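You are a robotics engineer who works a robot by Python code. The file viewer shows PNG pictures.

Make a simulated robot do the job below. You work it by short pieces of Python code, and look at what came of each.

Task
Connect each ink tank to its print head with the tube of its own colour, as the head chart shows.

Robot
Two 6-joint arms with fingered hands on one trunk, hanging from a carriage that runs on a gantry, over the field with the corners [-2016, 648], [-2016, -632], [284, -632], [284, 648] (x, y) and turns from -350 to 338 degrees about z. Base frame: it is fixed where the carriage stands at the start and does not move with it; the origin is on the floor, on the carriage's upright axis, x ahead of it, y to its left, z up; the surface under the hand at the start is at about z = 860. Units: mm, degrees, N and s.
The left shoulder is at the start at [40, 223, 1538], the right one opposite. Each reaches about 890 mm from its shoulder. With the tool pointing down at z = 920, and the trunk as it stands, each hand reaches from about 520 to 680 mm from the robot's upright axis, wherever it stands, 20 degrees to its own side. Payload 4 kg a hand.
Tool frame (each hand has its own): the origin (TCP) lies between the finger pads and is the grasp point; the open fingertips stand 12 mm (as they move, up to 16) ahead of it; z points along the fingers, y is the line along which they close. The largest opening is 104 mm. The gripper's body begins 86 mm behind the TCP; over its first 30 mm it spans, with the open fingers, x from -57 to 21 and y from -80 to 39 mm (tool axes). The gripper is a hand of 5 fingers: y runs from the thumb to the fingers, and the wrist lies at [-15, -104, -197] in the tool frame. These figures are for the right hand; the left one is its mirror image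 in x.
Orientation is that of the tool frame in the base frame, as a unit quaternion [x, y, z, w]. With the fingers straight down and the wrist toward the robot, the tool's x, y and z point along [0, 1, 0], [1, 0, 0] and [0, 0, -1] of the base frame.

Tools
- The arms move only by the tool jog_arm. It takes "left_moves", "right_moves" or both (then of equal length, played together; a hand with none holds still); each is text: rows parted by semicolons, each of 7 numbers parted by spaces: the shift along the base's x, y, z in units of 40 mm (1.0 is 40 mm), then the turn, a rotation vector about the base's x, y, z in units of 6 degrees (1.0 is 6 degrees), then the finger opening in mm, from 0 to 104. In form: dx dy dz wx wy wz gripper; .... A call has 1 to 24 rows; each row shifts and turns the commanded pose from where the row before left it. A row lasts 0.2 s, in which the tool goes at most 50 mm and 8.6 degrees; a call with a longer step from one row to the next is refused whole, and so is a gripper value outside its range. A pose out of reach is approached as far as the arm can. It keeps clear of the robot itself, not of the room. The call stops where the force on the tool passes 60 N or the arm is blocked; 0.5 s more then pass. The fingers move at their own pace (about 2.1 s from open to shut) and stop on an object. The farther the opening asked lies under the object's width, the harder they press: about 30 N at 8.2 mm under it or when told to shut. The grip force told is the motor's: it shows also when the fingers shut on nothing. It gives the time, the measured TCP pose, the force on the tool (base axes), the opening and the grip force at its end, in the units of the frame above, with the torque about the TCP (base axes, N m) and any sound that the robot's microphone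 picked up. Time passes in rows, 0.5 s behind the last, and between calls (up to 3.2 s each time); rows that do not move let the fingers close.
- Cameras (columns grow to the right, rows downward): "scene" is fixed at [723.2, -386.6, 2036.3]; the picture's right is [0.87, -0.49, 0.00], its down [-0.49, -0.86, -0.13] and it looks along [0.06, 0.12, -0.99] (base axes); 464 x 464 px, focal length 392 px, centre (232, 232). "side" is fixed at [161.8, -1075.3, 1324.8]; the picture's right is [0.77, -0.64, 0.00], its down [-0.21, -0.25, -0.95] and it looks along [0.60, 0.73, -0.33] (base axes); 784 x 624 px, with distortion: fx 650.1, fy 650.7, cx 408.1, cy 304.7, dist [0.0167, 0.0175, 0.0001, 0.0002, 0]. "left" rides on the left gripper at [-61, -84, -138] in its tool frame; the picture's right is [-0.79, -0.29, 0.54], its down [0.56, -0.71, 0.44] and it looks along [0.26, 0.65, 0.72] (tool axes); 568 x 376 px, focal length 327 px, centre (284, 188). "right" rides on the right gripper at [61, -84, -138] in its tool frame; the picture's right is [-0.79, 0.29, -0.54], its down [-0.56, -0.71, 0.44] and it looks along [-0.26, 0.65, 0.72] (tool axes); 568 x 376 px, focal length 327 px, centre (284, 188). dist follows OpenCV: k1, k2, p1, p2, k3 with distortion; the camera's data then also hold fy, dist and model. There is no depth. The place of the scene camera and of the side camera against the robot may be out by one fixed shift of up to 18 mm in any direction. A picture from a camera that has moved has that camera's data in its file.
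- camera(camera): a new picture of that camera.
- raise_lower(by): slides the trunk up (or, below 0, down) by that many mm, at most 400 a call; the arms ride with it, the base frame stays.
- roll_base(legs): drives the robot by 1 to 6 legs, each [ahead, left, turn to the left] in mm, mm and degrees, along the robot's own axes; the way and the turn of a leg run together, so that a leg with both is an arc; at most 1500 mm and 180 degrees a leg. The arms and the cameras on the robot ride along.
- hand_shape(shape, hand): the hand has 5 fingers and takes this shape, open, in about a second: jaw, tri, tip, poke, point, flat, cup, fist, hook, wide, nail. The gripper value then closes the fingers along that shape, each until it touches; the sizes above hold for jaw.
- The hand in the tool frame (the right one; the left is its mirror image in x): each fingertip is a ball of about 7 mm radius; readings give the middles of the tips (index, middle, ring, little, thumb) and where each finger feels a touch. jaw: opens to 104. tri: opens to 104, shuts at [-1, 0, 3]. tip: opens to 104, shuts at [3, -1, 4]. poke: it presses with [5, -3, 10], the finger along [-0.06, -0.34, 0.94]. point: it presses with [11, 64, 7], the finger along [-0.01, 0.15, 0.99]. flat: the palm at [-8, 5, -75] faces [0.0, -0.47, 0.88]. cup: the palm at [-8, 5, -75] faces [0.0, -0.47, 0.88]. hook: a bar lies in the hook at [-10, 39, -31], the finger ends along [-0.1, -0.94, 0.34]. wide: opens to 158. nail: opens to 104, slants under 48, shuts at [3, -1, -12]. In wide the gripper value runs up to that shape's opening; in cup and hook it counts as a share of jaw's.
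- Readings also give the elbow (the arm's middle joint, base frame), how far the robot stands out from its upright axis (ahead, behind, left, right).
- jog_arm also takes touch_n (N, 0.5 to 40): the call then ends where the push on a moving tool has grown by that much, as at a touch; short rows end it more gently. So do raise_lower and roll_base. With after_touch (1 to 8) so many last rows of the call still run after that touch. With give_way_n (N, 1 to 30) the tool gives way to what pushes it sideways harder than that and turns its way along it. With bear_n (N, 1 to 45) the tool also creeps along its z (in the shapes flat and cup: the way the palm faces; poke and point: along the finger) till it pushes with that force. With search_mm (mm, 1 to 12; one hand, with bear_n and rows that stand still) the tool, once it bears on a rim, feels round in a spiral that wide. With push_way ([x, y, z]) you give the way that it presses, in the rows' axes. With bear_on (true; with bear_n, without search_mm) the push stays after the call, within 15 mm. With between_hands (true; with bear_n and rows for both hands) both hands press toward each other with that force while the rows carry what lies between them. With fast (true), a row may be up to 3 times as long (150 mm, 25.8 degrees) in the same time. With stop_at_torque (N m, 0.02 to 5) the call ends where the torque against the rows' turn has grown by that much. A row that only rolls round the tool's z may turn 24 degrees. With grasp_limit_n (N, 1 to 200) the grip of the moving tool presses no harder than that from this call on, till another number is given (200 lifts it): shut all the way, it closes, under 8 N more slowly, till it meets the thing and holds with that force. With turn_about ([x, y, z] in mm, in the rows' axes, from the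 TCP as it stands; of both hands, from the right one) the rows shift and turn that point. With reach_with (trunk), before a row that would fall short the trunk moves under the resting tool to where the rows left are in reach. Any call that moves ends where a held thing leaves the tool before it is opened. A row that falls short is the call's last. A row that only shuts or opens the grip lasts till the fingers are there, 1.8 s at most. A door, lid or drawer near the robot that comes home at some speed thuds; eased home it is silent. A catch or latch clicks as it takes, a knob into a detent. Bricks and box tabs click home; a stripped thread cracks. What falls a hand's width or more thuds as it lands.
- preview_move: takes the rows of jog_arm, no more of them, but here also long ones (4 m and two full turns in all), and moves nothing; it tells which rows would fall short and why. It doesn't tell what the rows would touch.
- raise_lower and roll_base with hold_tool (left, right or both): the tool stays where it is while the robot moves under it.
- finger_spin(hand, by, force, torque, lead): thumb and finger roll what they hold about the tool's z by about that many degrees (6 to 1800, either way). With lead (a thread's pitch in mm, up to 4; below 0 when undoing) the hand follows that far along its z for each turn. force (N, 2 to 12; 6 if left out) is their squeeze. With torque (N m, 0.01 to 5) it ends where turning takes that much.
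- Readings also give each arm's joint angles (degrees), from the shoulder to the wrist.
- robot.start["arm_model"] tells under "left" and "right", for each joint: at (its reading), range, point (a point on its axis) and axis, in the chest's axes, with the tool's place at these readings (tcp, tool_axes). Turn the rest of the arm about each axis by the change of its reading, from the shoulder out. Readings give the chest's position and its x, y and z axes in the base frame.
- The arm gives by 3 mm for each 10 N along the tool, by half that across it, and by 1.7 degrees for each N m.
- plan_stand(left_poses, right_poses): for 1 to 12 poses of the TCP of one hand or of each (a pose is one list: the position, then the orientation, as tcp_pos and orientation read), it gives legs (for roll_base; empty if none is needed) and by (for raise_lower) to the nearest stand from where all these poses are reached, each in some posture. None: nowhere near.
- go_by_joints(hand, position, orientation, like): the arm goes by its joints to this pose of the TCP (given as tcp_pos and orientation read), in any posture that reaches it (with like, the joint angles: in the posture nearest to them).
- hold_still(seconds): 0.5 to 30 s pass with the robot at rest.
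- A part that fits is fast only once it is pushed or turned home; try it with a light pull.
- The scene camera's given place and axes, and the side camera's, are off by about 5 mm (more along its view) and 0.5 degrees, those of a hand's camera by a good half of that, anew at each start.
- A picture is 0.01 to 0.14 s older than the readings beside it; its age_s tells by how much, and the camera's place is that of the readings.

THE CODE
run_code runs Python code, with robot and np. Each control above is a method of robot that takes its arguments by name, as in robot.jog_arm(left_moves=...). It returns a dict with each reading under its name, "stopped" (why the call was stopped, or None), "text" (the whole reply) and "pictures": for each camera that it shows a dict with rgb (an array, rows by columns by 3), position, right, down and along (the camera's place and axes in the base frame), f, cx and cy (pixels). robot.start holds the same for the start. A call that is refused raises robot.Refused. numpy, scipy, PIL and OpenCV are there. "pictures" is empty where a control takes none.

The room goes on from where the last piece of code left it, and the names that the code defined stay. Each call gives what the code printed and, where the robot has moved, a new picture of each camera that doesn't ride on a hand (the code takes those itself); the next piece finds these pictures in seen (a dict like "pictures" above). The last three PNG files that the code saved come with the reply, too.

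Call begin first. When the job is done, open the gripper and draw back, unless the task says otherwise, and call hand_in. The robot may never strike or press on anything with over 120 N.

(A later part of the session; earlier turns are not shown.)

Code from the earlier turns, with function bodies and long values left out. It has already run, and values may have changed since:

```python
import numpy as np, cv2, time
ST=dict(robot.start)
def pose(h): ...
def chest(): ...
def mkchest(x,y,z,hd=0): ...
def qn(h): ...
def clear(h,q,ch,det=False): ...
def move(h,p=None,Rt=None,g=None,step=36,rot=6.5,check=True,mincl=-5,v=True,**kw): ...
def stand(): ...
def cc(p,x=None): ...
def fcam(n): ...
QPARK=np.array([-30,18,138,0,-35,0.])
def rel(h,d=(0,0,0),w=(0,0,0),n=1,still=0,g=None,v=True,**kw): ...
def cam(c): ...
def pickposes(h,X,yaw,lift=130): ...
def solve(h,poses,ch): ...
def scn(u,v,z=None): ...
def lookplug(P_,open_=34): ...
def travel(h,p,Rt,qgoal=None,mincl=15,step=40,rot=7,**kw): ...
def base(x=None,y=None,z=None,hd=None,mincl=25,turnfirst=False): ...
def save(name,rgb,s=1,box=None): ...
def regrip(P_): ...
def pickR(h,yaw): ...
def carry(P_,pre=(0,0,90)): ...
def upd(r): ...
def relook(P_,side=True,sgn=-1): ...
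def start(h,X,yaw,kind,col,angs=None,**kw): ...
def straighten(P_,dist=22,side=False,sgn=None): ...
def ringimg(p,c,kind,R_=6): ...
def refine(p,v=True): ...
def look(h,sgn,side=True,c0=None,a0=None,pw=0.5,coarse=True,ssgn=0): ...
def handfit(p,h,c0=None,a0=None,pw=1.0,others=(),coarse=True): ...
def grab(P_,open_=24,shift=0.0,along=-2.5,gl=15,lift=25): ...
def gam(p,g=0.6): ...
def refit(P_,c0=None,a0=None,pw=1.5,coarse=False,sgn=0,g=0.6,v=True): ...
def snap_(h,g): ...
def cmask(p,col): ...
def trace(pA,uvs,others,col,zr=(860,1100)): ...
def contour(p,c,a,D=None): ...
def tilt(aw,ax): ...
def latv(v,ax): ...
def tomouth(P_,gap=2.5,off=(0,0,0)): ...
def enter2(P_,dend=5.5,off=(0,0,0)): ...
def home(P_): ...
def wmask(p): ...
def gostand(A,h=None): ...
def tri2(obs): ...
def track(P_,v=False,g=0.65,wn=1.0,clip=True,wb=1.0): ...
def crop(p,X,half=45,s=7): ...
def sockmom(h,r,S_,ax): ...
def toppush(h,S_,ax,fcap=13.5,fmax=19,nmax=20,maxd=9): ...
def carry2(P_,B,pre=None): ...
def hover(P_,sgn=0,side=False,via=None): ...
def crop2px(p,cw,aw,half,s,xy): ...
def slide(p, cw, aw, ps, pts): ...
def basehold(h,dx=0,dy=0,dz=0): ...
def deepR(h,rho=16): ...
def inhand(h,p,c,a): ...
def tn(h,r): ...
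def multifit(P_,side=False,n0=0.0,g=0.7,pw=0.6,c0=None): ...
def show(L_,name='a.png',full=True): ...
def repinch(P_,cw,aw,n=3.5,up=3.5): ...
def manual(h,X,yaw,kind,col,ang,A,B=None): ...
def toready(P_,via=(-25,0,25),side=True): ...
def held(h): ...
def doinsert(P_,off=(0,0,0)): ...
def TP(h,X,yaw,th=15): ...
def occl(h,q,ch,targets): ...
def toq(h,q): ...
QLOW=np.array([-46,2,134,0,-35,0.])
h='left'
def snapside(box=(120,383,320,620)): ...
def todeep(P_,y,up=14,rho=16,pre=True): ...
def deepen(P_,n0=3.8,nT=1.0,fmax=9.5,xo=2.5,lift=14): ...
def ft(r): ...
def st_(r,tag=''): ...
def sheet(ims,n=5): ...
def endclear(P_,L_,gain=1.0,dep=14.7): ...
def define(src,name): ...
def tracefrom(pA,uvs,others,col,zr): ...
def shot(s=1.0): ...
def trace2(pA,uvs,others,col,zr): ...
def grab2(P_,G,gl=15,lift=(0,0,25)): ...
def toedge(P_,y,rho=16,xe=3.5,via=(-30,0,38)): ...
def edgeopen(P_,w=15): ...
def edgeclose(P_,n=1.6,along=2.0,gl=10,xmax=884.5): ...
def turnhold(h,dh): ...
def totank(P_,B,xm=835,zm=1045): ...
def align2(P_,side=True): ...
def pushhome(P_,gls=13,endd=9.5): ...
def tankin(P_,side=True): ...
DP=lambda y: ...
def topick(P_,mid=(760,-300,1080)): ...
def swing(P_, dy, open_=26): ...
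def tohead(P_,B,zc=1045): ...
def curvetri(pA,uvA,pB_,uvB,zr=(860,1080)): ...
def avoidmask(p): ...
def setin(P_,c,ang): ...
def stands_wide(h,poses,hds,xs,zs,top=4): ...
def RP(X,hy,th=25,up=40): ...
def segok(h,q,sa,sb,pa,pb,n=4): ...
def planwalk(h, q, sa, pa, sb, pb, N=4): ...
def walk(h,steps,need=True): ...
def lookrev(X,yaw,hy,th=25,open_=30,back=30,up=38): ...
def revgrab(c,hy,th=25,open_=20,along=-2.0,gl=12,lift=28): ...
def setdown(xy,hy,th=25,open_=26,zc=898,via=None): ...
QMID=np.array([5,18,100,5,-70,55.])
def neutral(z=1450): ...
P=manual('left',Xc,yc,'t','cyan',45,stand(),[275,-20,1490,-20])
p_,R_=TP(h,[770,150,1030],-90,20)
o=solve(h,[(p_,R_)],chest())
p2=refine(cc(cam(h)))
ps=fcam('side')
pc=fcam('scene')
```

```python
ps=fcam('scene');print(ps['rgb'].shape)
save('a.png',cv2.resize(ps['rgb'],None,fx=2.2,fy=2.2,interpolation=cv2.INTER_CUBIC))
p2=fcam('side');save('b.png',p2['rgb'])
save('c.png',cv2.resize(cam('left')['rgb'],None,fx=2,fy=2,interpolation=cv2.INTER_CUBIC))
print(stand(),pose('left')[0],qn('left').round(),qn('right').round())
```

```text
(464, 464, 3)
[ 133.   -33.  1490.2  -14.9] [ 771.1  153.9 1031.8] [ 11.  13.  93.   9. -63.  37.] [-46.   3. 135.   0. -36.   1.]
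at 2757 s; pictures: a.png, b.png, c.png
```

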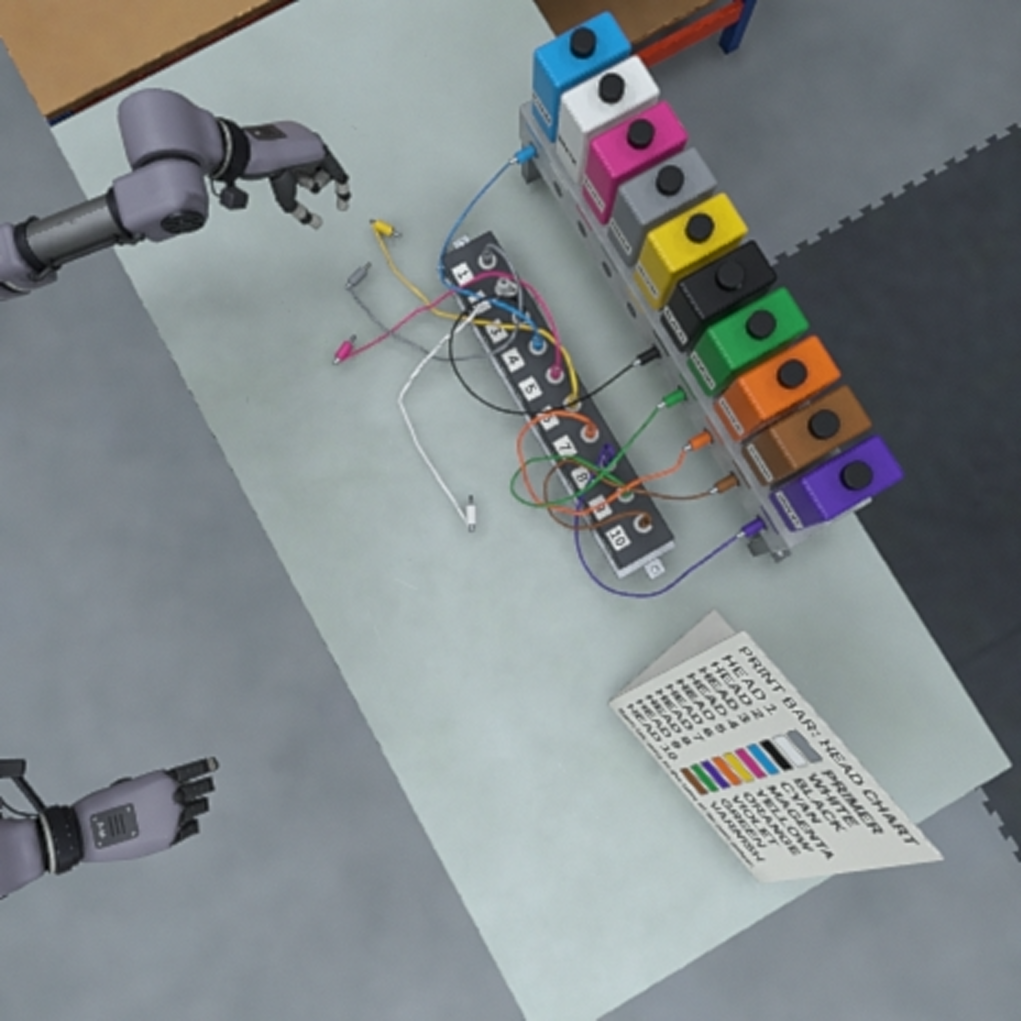

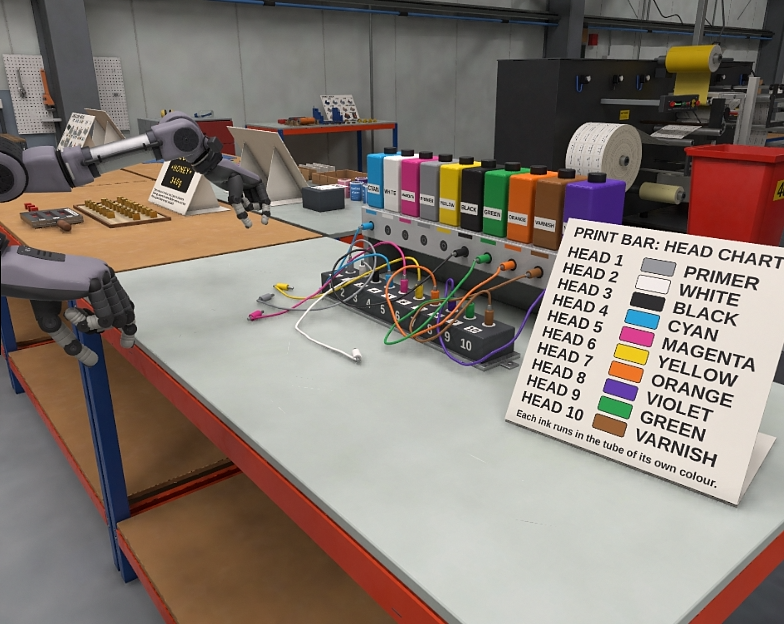

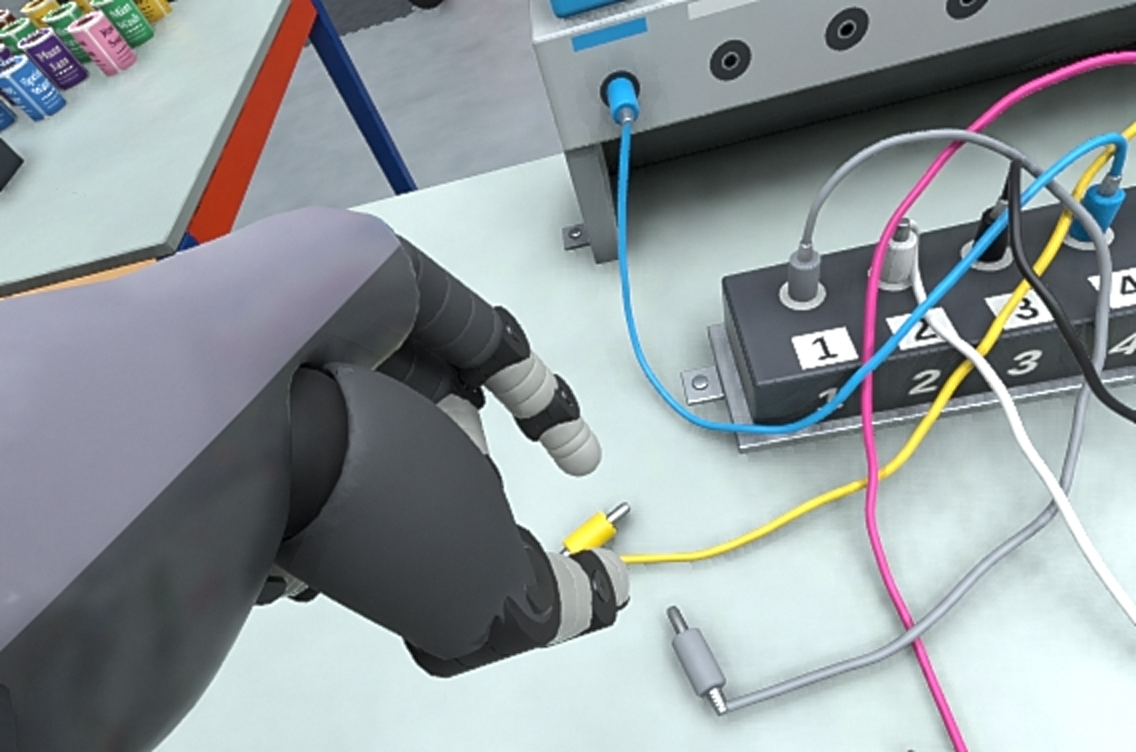

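```python
ps=fcam('scene')
save('a.png',cv2.resize(ps['rgb'][90:190,140:240],None,fx=9,fy=9,interpolation=cv2.INTER_CUBIC))
for n in ['totank','tankin','toready','align2','tomouth','enter2','pushhome']:
    pass
```

```text
at 2757 s; pictures: a.png
```

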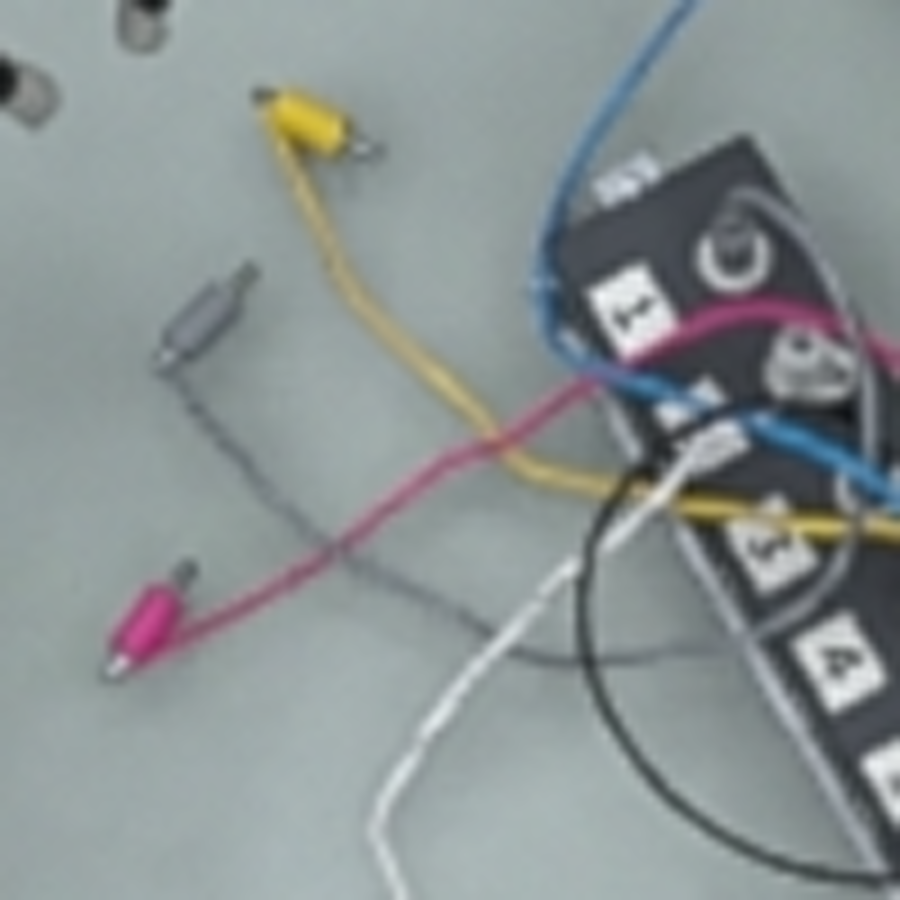

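```python
def pz(u,v): return (140+u/9-0.5,90+v/9-0.5)
for nm_,t_,p_ in [('mag',(112,675),(190,565)),('grey',(162,365),(252,268)),('yel',(255,95),(380,152))]:
    a=scn(*pz(*t_));b=scn(*pz(*p_));print(nm_,a,b,(a+b)/2,np.degrees(np.arctan2(*(b-a)[1::-1])))
Xm=np.array([705,48,866.5]);ym=27
res=stands_wide(h,pickposes(h,Xm,ym),(-15,0,15,30),(130,200,260),(1330,1410,1490),top=8)
print(QMID,QLOW,QPARK)
```

```text
mag [683.68  39.36 867.3 ] [725.17  60.38 867.3 ] [704.42  49.87 867.3 ] 26.863889837940064
grey [750.68 127.93 867.3 ] [794.31 143.38 867.3 ] [772.49 135.65 867.3 ] 19.505951382956905
yel [825.29 198.29 867.3 ] [853.06 158.52 867.3 ] [839.18 178.41 867.3 ] -55.07610410278662
64.7 [ 260. -600. 1410.    0.] [ 10.  26.  59. -19. -69. 146.] [49, 14, 144] 112 84
64.5 [ 260. -600. 1410.   15.] [ 30.  11.  38. -37. -59. 141.] [49, 14, 144] 112 98
64.3 [ 200. -600. 1330.   15.] [ 40.   9.  37. -37. -66. 136.] [49, 14, 144] 32 124
64.1 [ 200. -600. 1410.    0.] [ 25.  23.  39. -25. -62. 146.] [49, 14, 144] 119 84
63.7 [ 260. -525. 1410.   15.] [ 23.   4.  52. -41. -67. 142.] [49, 14, 144] 112 163
63.0 [ 260. -600. 1330.   15.] [ 27.  12.  60. -31. -74. 130.] [49, 14, 144] 32 142
62.1 [ 200. -525. 1410.    0.] [ 19.  17.  53. -29. -72. 147.] [49, 14, 144] 119 154
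60.9 [ 200. -525. 1330.   15.] [ 33.   2.  51. -41. -75. 135.] [49, 14, 144] 32 146
[  5.  18. 100.   5. -70.  55.] [-46.   2. 134.   0. -35.   0.] [-30.  18. 138.   0. -35.   0.]
at 2757 s; pictures: none, as the robot has not moved
```

```python
A=(200,-525,1410,0);B=(275,-8-146,1490,-15)
P=manual('left',Xm,ym,'t','magenta',45,A,B)
for s_ in [(133,-33,1490,-15),(133,-525,1490,-15),(200,-525,1490,0),A]:
    print(s_,clear('right',qn('right'),mkchest(*s_),True),clear('left',QMID,mkchest(*s_),True))
SE=(130,-130,1330,-15)
pa=TP(h,[705,48,905],ym,15)
o=solve(h,[pa],mkchest(*A));print(o)
for pb in [TP(h,[790,70,930],-80,25),TP(h,[820,120,960],-80,35)]:
    W_=planwalk(h,P['qa'][1],A,pa,SE,pb)
```

```text
pick 62.1 [ 19.  17.  53. -29. -72. 147.] ins 58.1 [ 40.   5.  44.   3. -66. 135.] {'table': (117, 17), 'bar': (64, 17), 'rack': (23, 19), 'tanks': (11, 18), 'cam': (1032, 1), 'bench2': (517, 15), 'chart': (459, 10)}
(133, -33, 1490, -15) {'table': (254, 17), 'bar': (542, 17), 'rack': (689, 17), 'tanks': (696, 17), 'cam': (593, 10), 'bench2': (901, 18), 'chart': (505, 17)} {'table': (197, 17), 'bar': (244, 17), 'rack': (291, 17), 'tanks': (294, 15), 'cam': (1142, 0), 'bench2': (325, 16), 'chart': (700, 18)}
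(133, -525, 1490, -15) {'table': (254, 17), 'bar': (719, 17), 'rack': (796, 15), 'tanks': (801, 15), 'cam': (113, 10), 'bench2': (1374, 18), 'chart': (527, 17)} {'table': (197, 17), 'bar': (182, 17), 'rack': (276, 17), 'tanks': (276, 15), 'cam': (654, 0), 'bench2': (803, 16), 'chart': (282, 19)}
(200, -525, 1490, 0) {'table': (207, 17), 'bar': (571, 17), 'rack': (633, 17), 'tanks': (641, 15), 'cam': (160, 10), 'bench2': (1324, 18), 'chart': (384, 17)} {'table': (197, 17), 'bar': (199, 17), 'rack': (302, 17), 'tanks': (304, 15), 'cam': (672, 0), 'bench2': (661, 16), 'chart': (386, 18)}
(200, -525, 1410, 0) {'table': (127, 17), 'bar': (553, 17), 'rack': (630, 15), 'tanks': (641, 15), 'cam': (198, 10), 'bench2': (1315, 18), 'chart': (347, 17)} {'table': (117, 17), 'bar': (149, 17), 'rack': (295, 15), 'tanks': (304, 15), 'cam': (664, 0), 'bench2': (648, 15), 'chart': (371, 18)}
(65.0, [array([ 31.49,  17.68,  45.15, -23.7 , -87.34, 128.36])])
walk 53.5 [('A', array([767.,  68., 925.])), ('R', array([ 200., -525., 1410.,  -15.])), ('T', array([ 130., -130., 1330.,  -15.])), ('A', array([789.,  75., 931.]))]
walk 53.5 [('A', array([760.,  85., 934.])), ('R', array([ 200., -525., 1410.,  -15.])), ('T', array([ 130., -130., 1330.,  -15.])), ('A', array([819., 125., 961.]))]
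at 2757 s; pictures: none, as the robot has not moved
```

```python
neutral()
base(x=200,y=-525,hd=0)
base(z=1410)
print(stand())
lookplug(P)
```

```text
left p [ 739.2  206.1 1038.4] F [-0.5, 0.5, 0.8] w 22.4 gf 0.1 q [  5.  18. 100.   5. -70.  55.] | stop: None []
[ 739.2  206.1 1038.4]
stand [ 201.1 -526.3 1489.    -0.7]
stand [ 201.1 -526.2 1412.6   -0.7]
[ 201.1 -526.2 1412.6   -0.7]
left p [668.9  29.7 993.2] F [0.7, 0.7, -1.0] w 32.7 gf 0.1 q [ 11.  22.  87. -22. -95. 138.] | stop: None []
plug [701.27  46.87 867.3 ] 26.4 0.57
at 2769 s; pictures: scene, side, a.png
```

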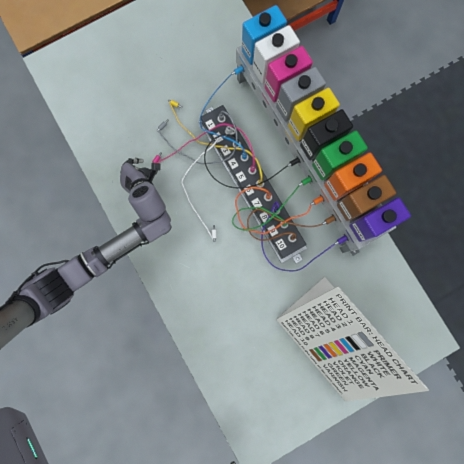

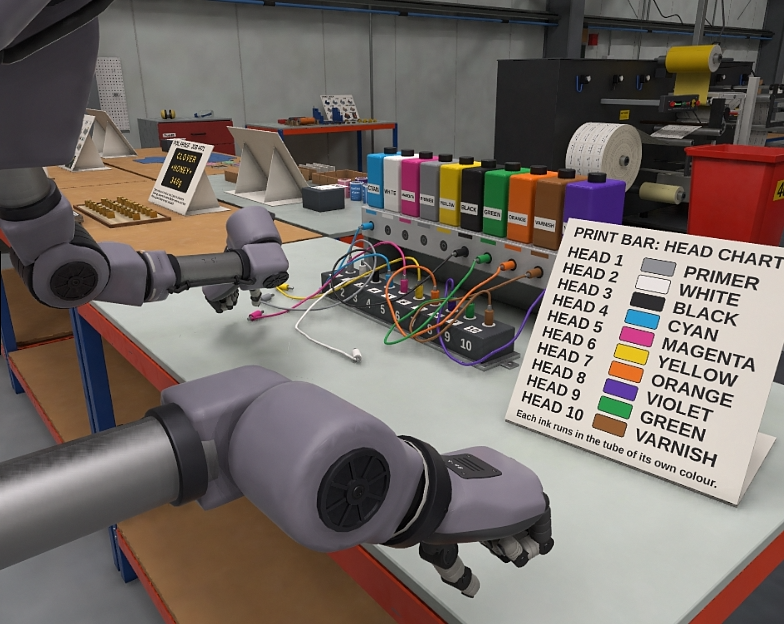

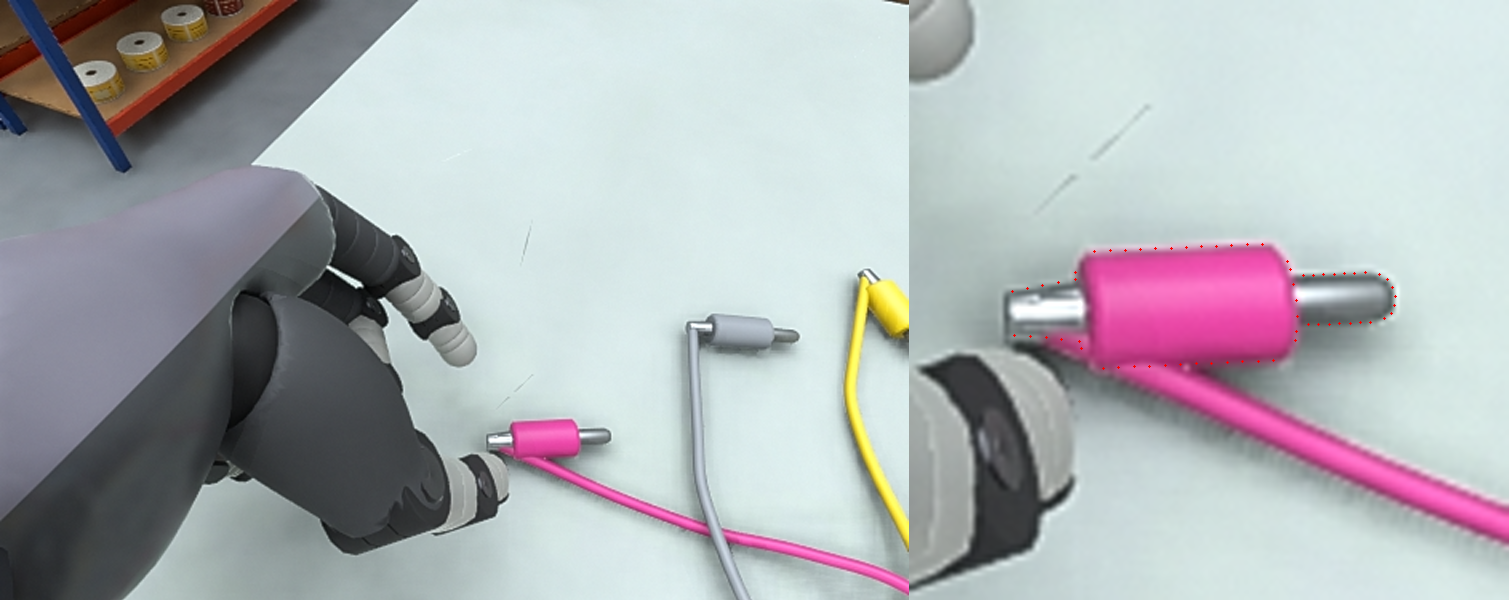

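```python
p=cc(cam(h));save('a.png',cv2.resize(p['rgb'][280:376,400:568],None,fx=7,fy=7,interpolation=cv2.INTER_CUBIC))
pp,Rr=pose(h)
rel(h,(30,-10,60),n=4,still=2,v=False)
p=cc(cam(h));save('b.png',cv2.resize(p['rgb'],None,fx=2.4,fy=2.4,interpolation=cv2.INTER_CUBIC))
```

```text
at 2771 s; pictures: scene, side, a.png, b.png
```

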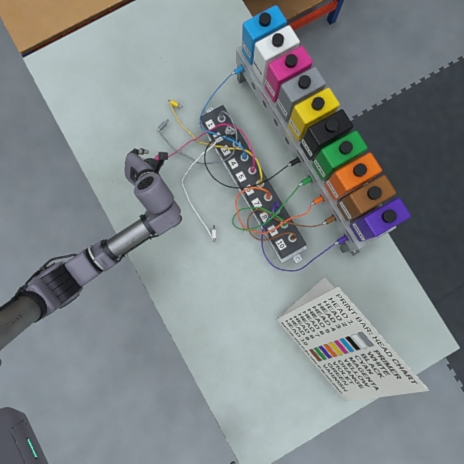

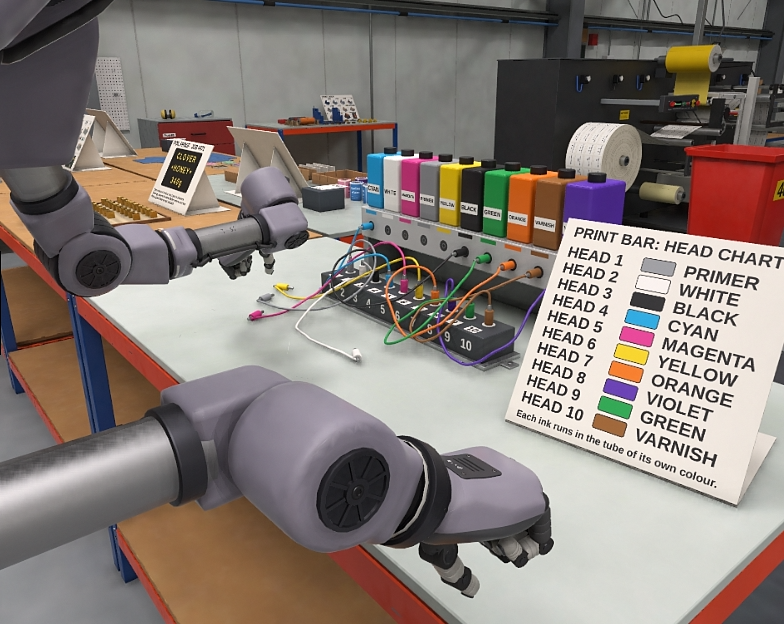

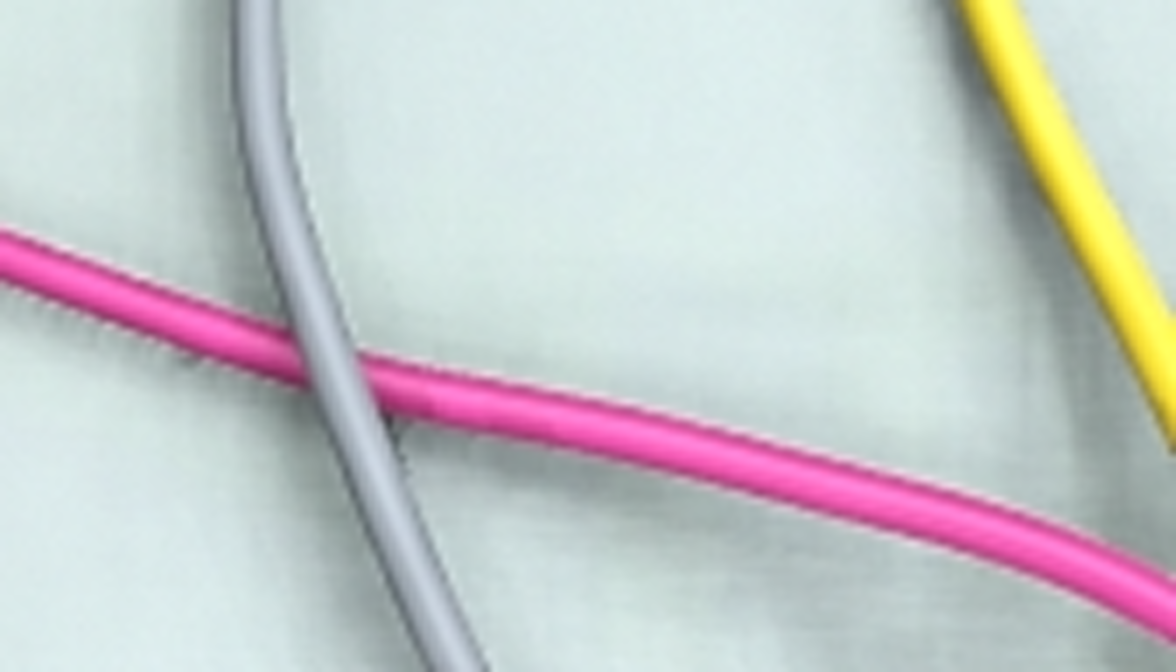

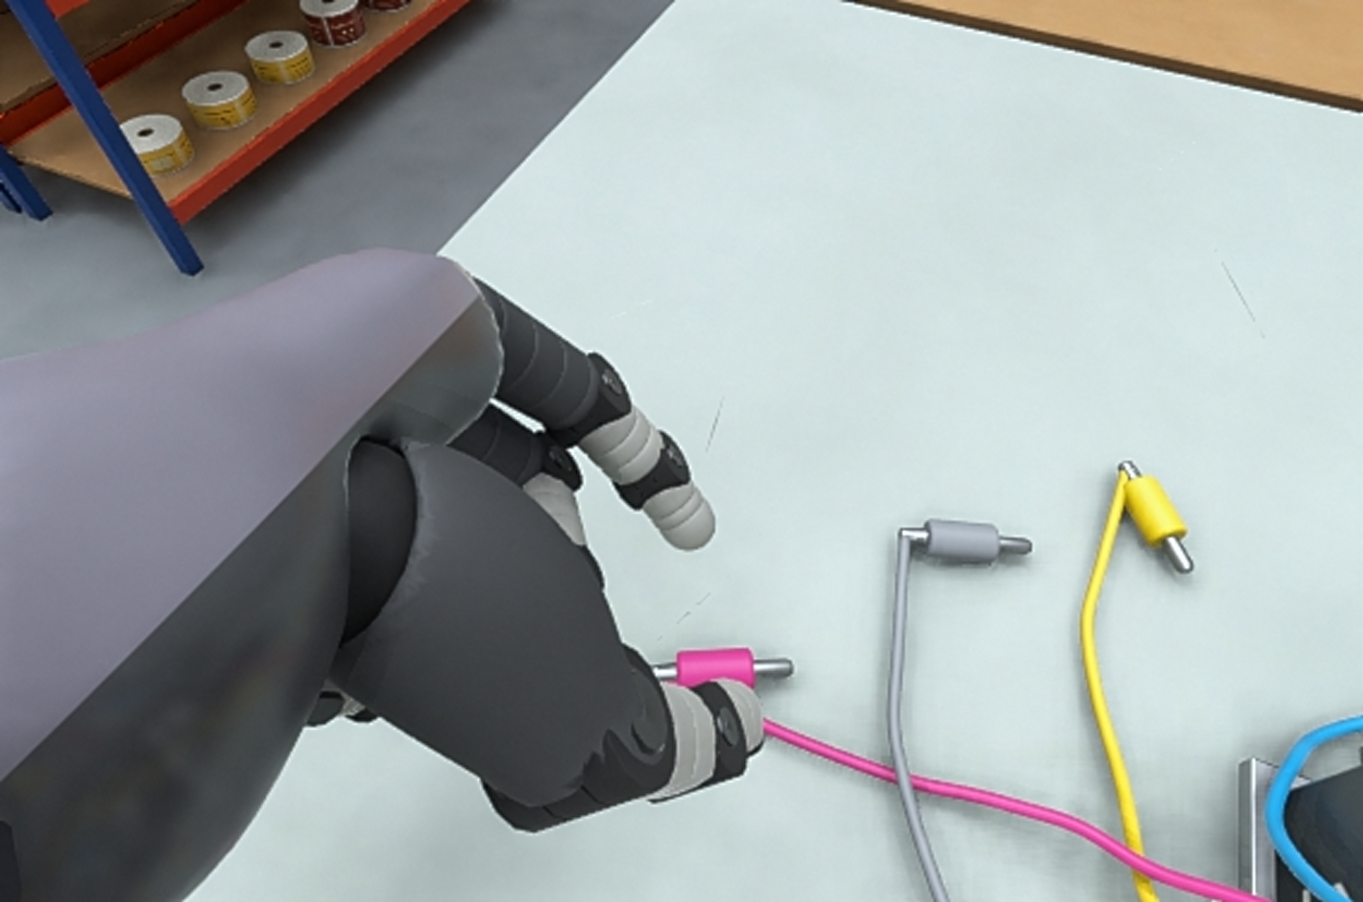

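```python
Xg=np.array([770,133,866.5]);yg=20
A=tuple(stand());B=(275,-70-146,1490,-15)
P=manual('left',Xg,yg,'t','grey',45,A,B)
if P is None: res=stands_wide(h,pickposes(h,Xg,yg),(-15,0,15),(200,260),(1330,1410),top=8)
else:
    pa=TP(h,[770,133,905],yg,15)
    W_=planwalk(h,P['qa'][1],A,pa,SE,TP(h,[820,130,960],-80,35))
```

```text
no False True
65.0 [ 200. -375. 1410.    0.] [ 27.  10.  43. -37. -67. 147.] [49, 14, 144] 119 226
65.0 [ 260. -600. 1330.    0.] [ 27.  34.  44. -13. -60. 129.] [49, 14, 144] 32 116
65.0 [ 260. -525. 1410.    0.] [ 24.  25.  40. -23. -56. 140.] [49, 14, 144] 112 154
65.0 [ 260. -450. 1410.    0.] [ 17.  19.  55. -27. -66. 142.] [49, 14, 144] 112 226
65.0 [ 260. -525. 1330.   15.] [ 39.  11.  39. -34. -61. 128.] [49, 14, 144] 32 146
64.8 [ 200. -525. 1330.    0.] [ 34.  25.  40. -23. -64. 133.] [49, 14, 144] 39 146
64.2 [ 260. -450. 1330.   15.] [ 31.   4.  54. -38. -70. 129.] [49, 14, 144] 32 135
63.1 [ 260. -525. 1330.    0.] [ 18.  29.  63. -15. -72. 133.] [49, 14, 144] 32 146
at 2771 s; pictures: none, as the robot has not moved
```

```python
A=(200,-375,1410,0)
P=manual('left',Xg,yg,'t','grey',45,A,B)
pa=TP(h,[770,133,905],yg,15)
W_=planwalk(h,P['qa'][1],A,pa,SE,TP(h,[820,135,960],-80,35))
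rel(h,(0,0,30),n=2,v=False)
base(y=-375)
lookplug(P)
```

```text
pick 65.0 [ 27.  10.  43. -37. -67. 147.] ins 58.1 [ 40.   5.  44.   3. -66. 135.] {'table': (117, 17), 'bar': (64, 17), 'rack': (23, 19), 'tanks': (11, 18), 'cam': (972, 1), 'bench2': (578, 15), 'chart': (397, 10)}
walk 54.0 [('A', array([819., 140., 961.])), ('R', array([ 200., -375., 1410.,  -15.])), ('T', array([ 130., -130., 1330.,  -15.]))]
stand [ 193.5 -373.5 1411.1   -0.4]
left p [730.9 118.8 992.6] F [-0.7, 0.3, 0.7] w 32.7 gf 0.1 q [ 18.  12.  80. -31. -90. 132.] | stop: None []
plug [768.31 134.51 867.3 ] 17.1 0.51
at 2776 s; pictures: scene, side, a.png
```

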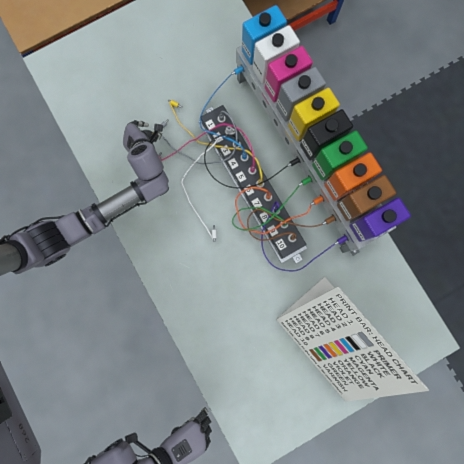

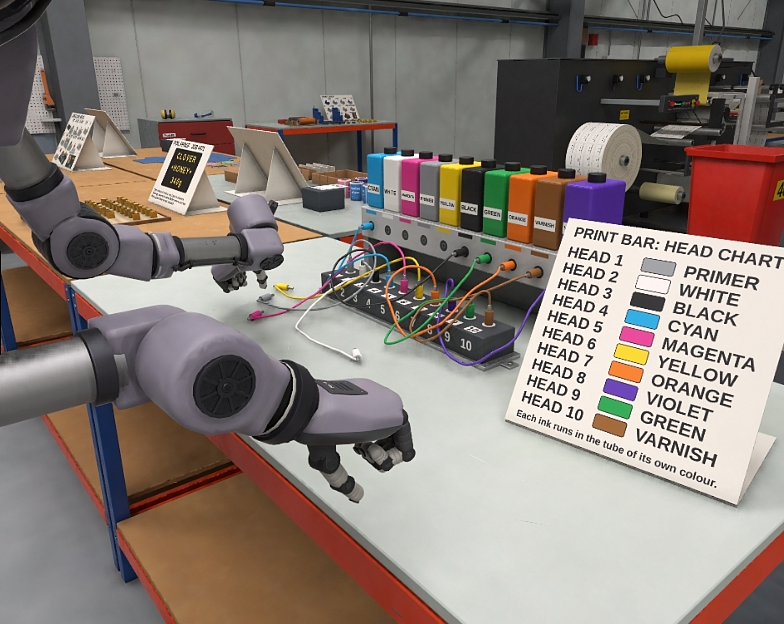

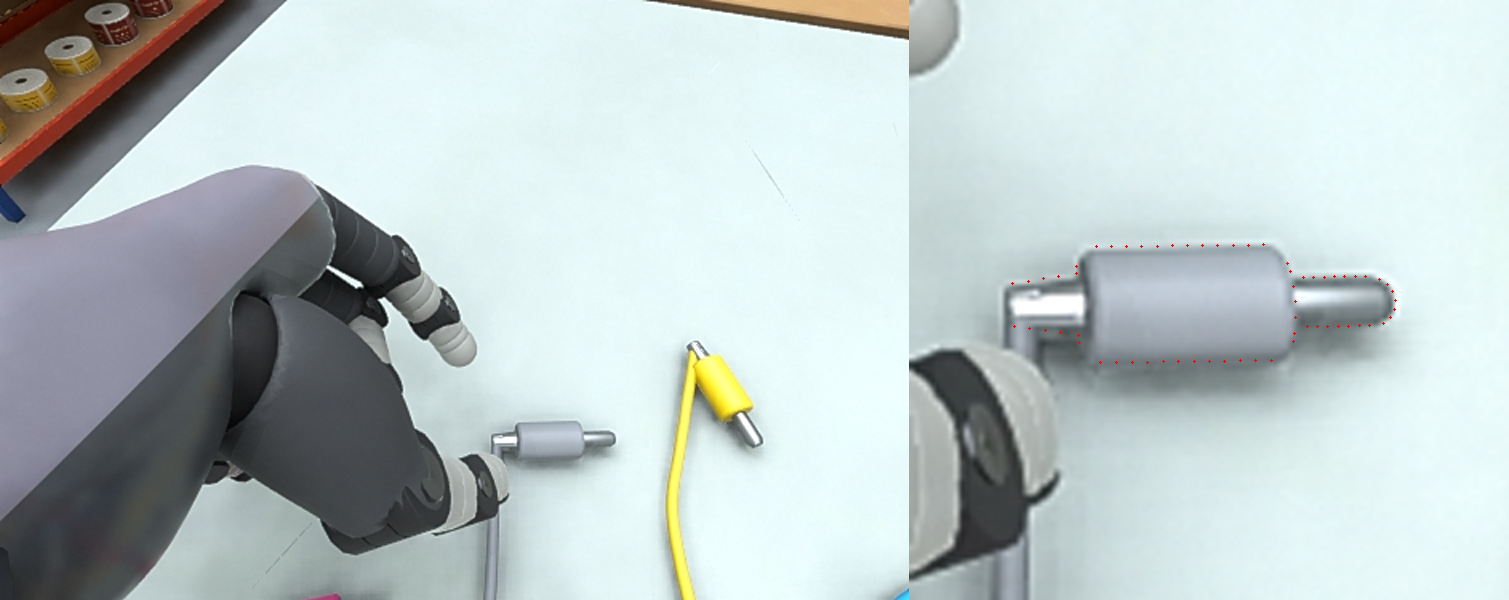

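```python
ok=grab(P);print(ok,tn(h,ST),ft(ST))
```

```text
touch at [-1.18 -0.52  0.38] [-0.59  0.16  1.68] [[-2.8, 20.1, 12.1], None, None, None, None]
left p [762.3 133.8 872.5] F [0.74, -0.35, 3.05] w 9.6 gf 15.3 q [ 26.  11.  46. -35. -66. 144.] | stop: None ['left_touch: [[-4.1, 6.5, 4.0], -, -, -, [2.8, -8.0, 4.7]]']
left p [761.6 135.1 896.3] F [0.12, -0.14, 0.13] w 10.7 gf 6.7 q [ 24.  11.  53. -34. -70. 140.] | stop: None ['left_touch: [[-4.7, 5.4, 5.4], -, -, -, [-1.0, -7.4, 4.4]]']
[-5.8, 10.1, 4.2] [-1.2, -12.8, 2.5] []
handfit c(a,b,n)=[ 1.52 -2.21  3.73] ang(b,n)=[0.44 0.05] tip=[29.22 -1.99  3.75] s=0.322
True [1.7, 2.0] [ -0.3 -11.4   0.5   0.4  12.   -0.1]
at 2788 s; pictures: scene, side, c.png
```

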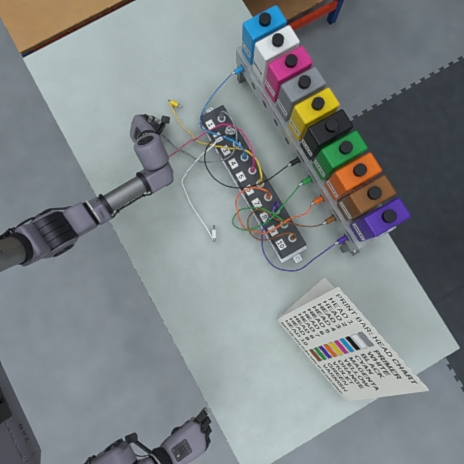

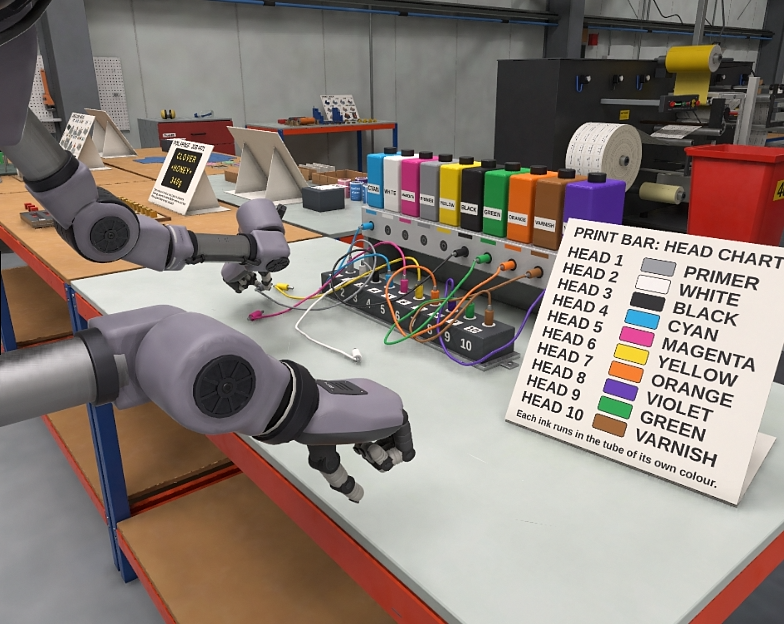

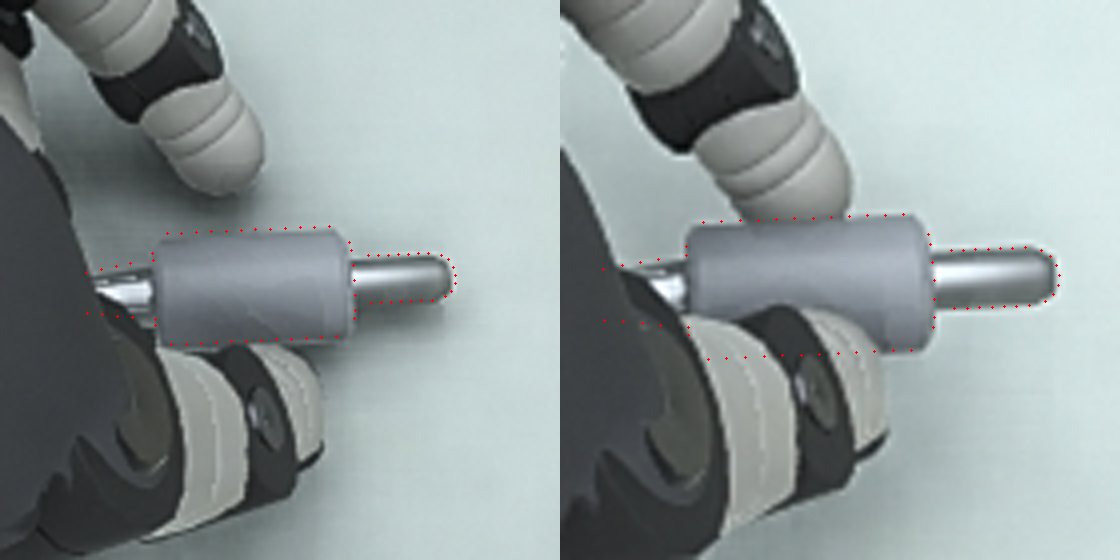

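```python
ims=[]
move(h,*TP(h,[770,130,908],17,15),step=14,rot=5,v=False)
W_=planwalk(h,qn(h),stand(),pose(h),SE,TP(h,[795,115,918],-80,25))
walk(h,W_);print(tn(h,ST),ft(ST),stand())
p=cc(cam(h));save('a.png',cv2.resize(p['rgb'],None,fx=2,fy=2,interpolation=cv2.INTER_CUBIC))
```

```text
walk 54.0 [('A', array([794., 120., 919.])), ('R', array([ 194., -373., 1411.,  -15.])), ('T', array([ 130., -130., 1330.,  -15.]))]
None stand [ 195.6 -377.  1411.1  -15. ] [794.9 121.6 917.7]
None
None
stand [ 133.5 -128.1 1332.   -15.2] [794.6 123.2 918.8]
[2.3, 2.5] [ -0.3 -11.4   0.5  -1.5  11.    1.5] [ 133.5 -128.1 1332.   -15.2]
at 2804 s; pictures: scene, side, a.png
```

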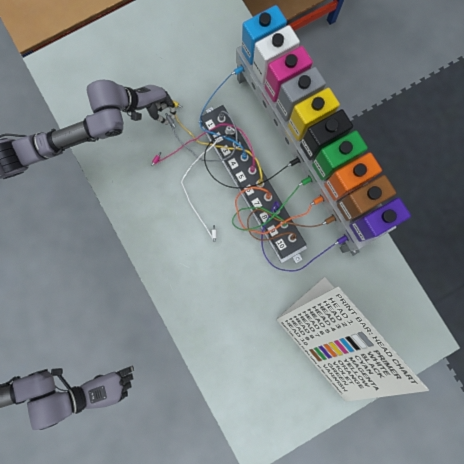

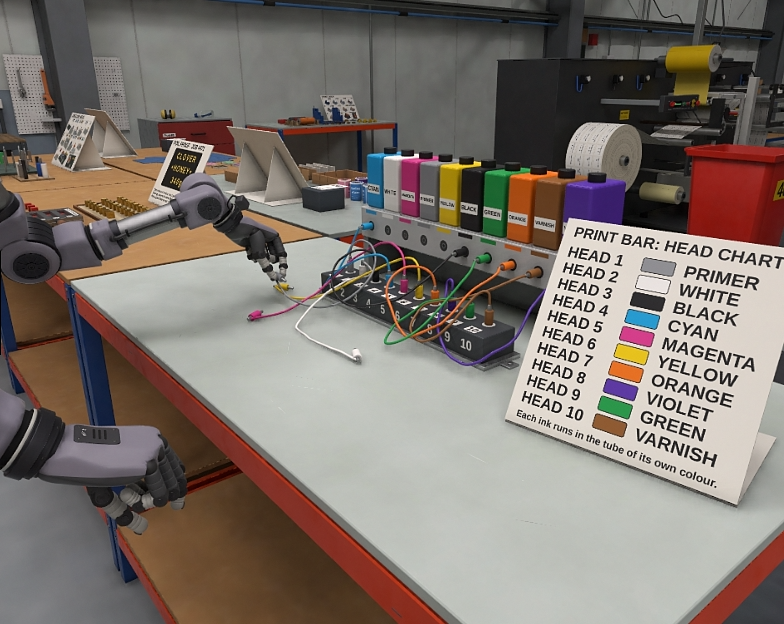

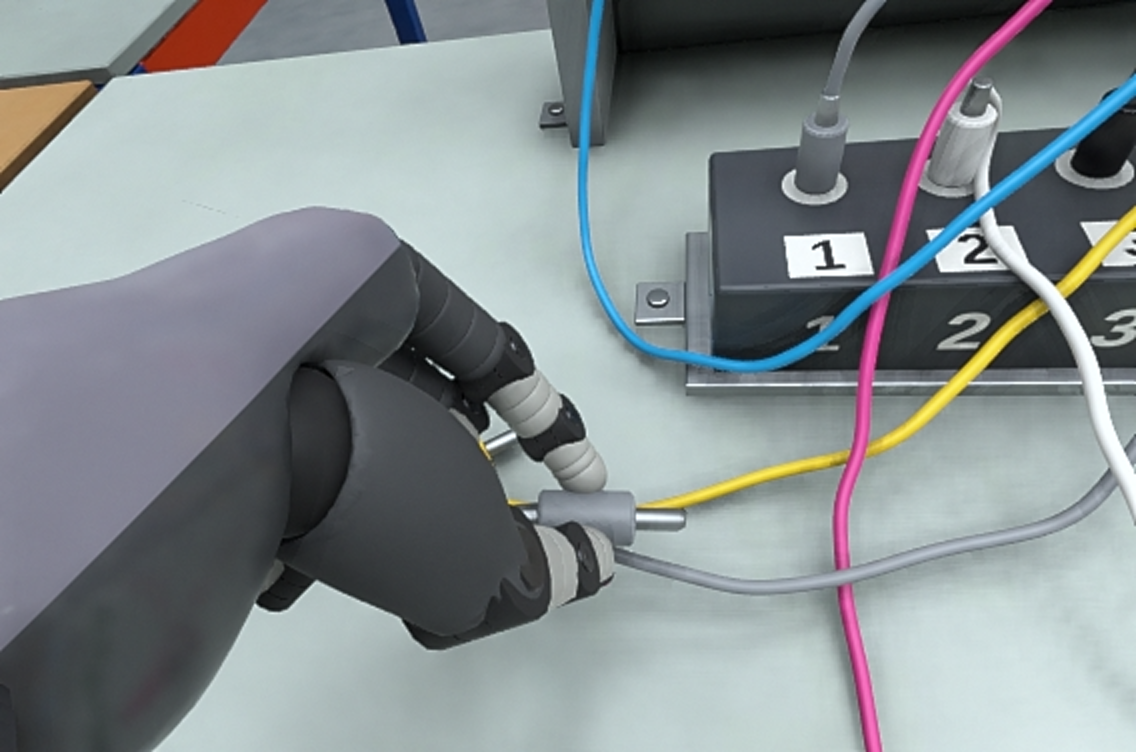

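```python
move(h,*TP(h,[830,120,970],-80,35),step=16,rot=5,v=False);print(tn(h,ST),ft(ST))
toedge(P,57,xe=3.0,via=(-15,25,35))
save('a.png',np.hstack([cv2.resize(q['rgb'],None,fx=1.4,fy=1.4,interpolation=cv2.INTER_CUBIC) for q in P['ims']]))
```

```text
[1.7, 2.5] [ -0.3 -11.4   0.5  -1.5  11.    1.5]
left p [866.7  87.8 962.3] F [0.0, 0.5, 0.2] w 8.7 gf 6.5 q [ 19.  24.  85.  33. -45.  34.] | stop: None ['left_touch: [[-4.0, 5.7, 4.5], -, -, -, [0.4, -6.9, 4.4]]']
contact [882.32  57.62 926.64] n 4.2 [-0.3   0.23  1.66] [2.0, 1.9] 8.8
at 2812 s; pictures: scene, side, a.png
```

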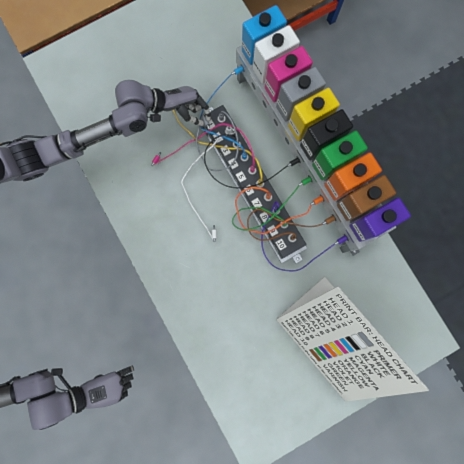

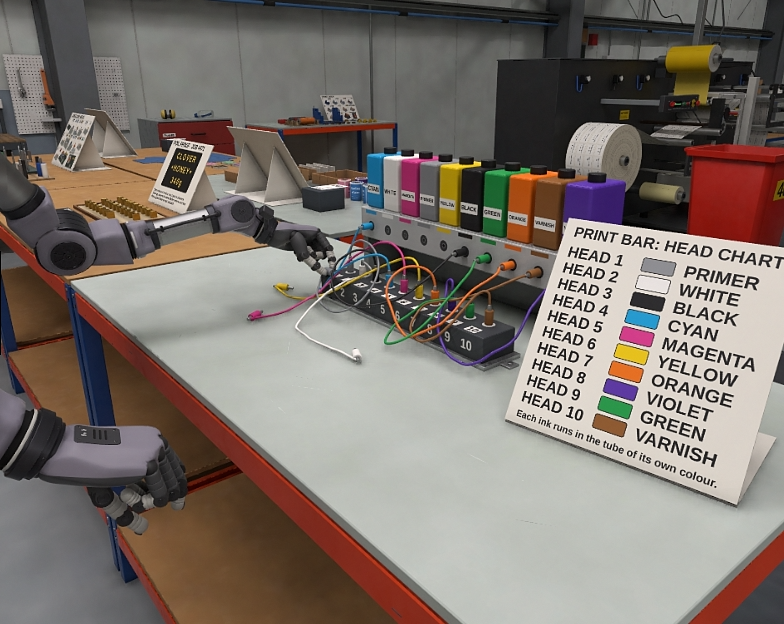

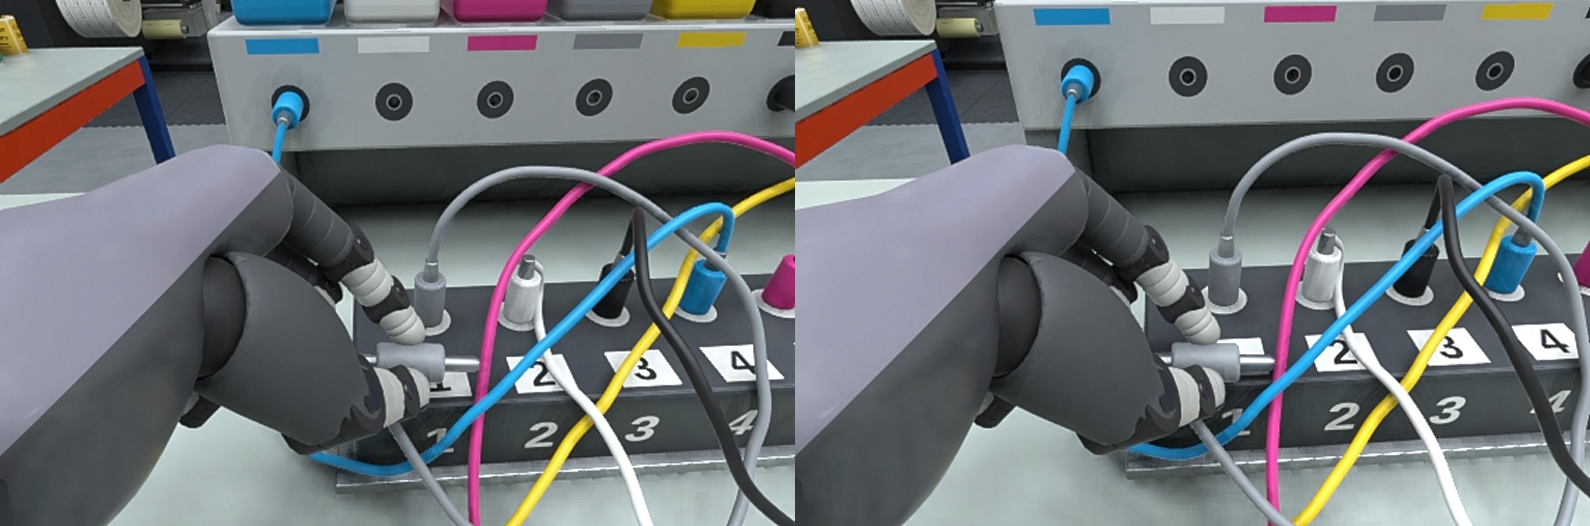

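```python
c,y,s=edgeopen(P)
```

```text
plug [893.69  60.36 922.65] -92.0 0.33 pinch [881.98  57.6  926.03]
at 2815 s; pictures: scene, side, a.png
```

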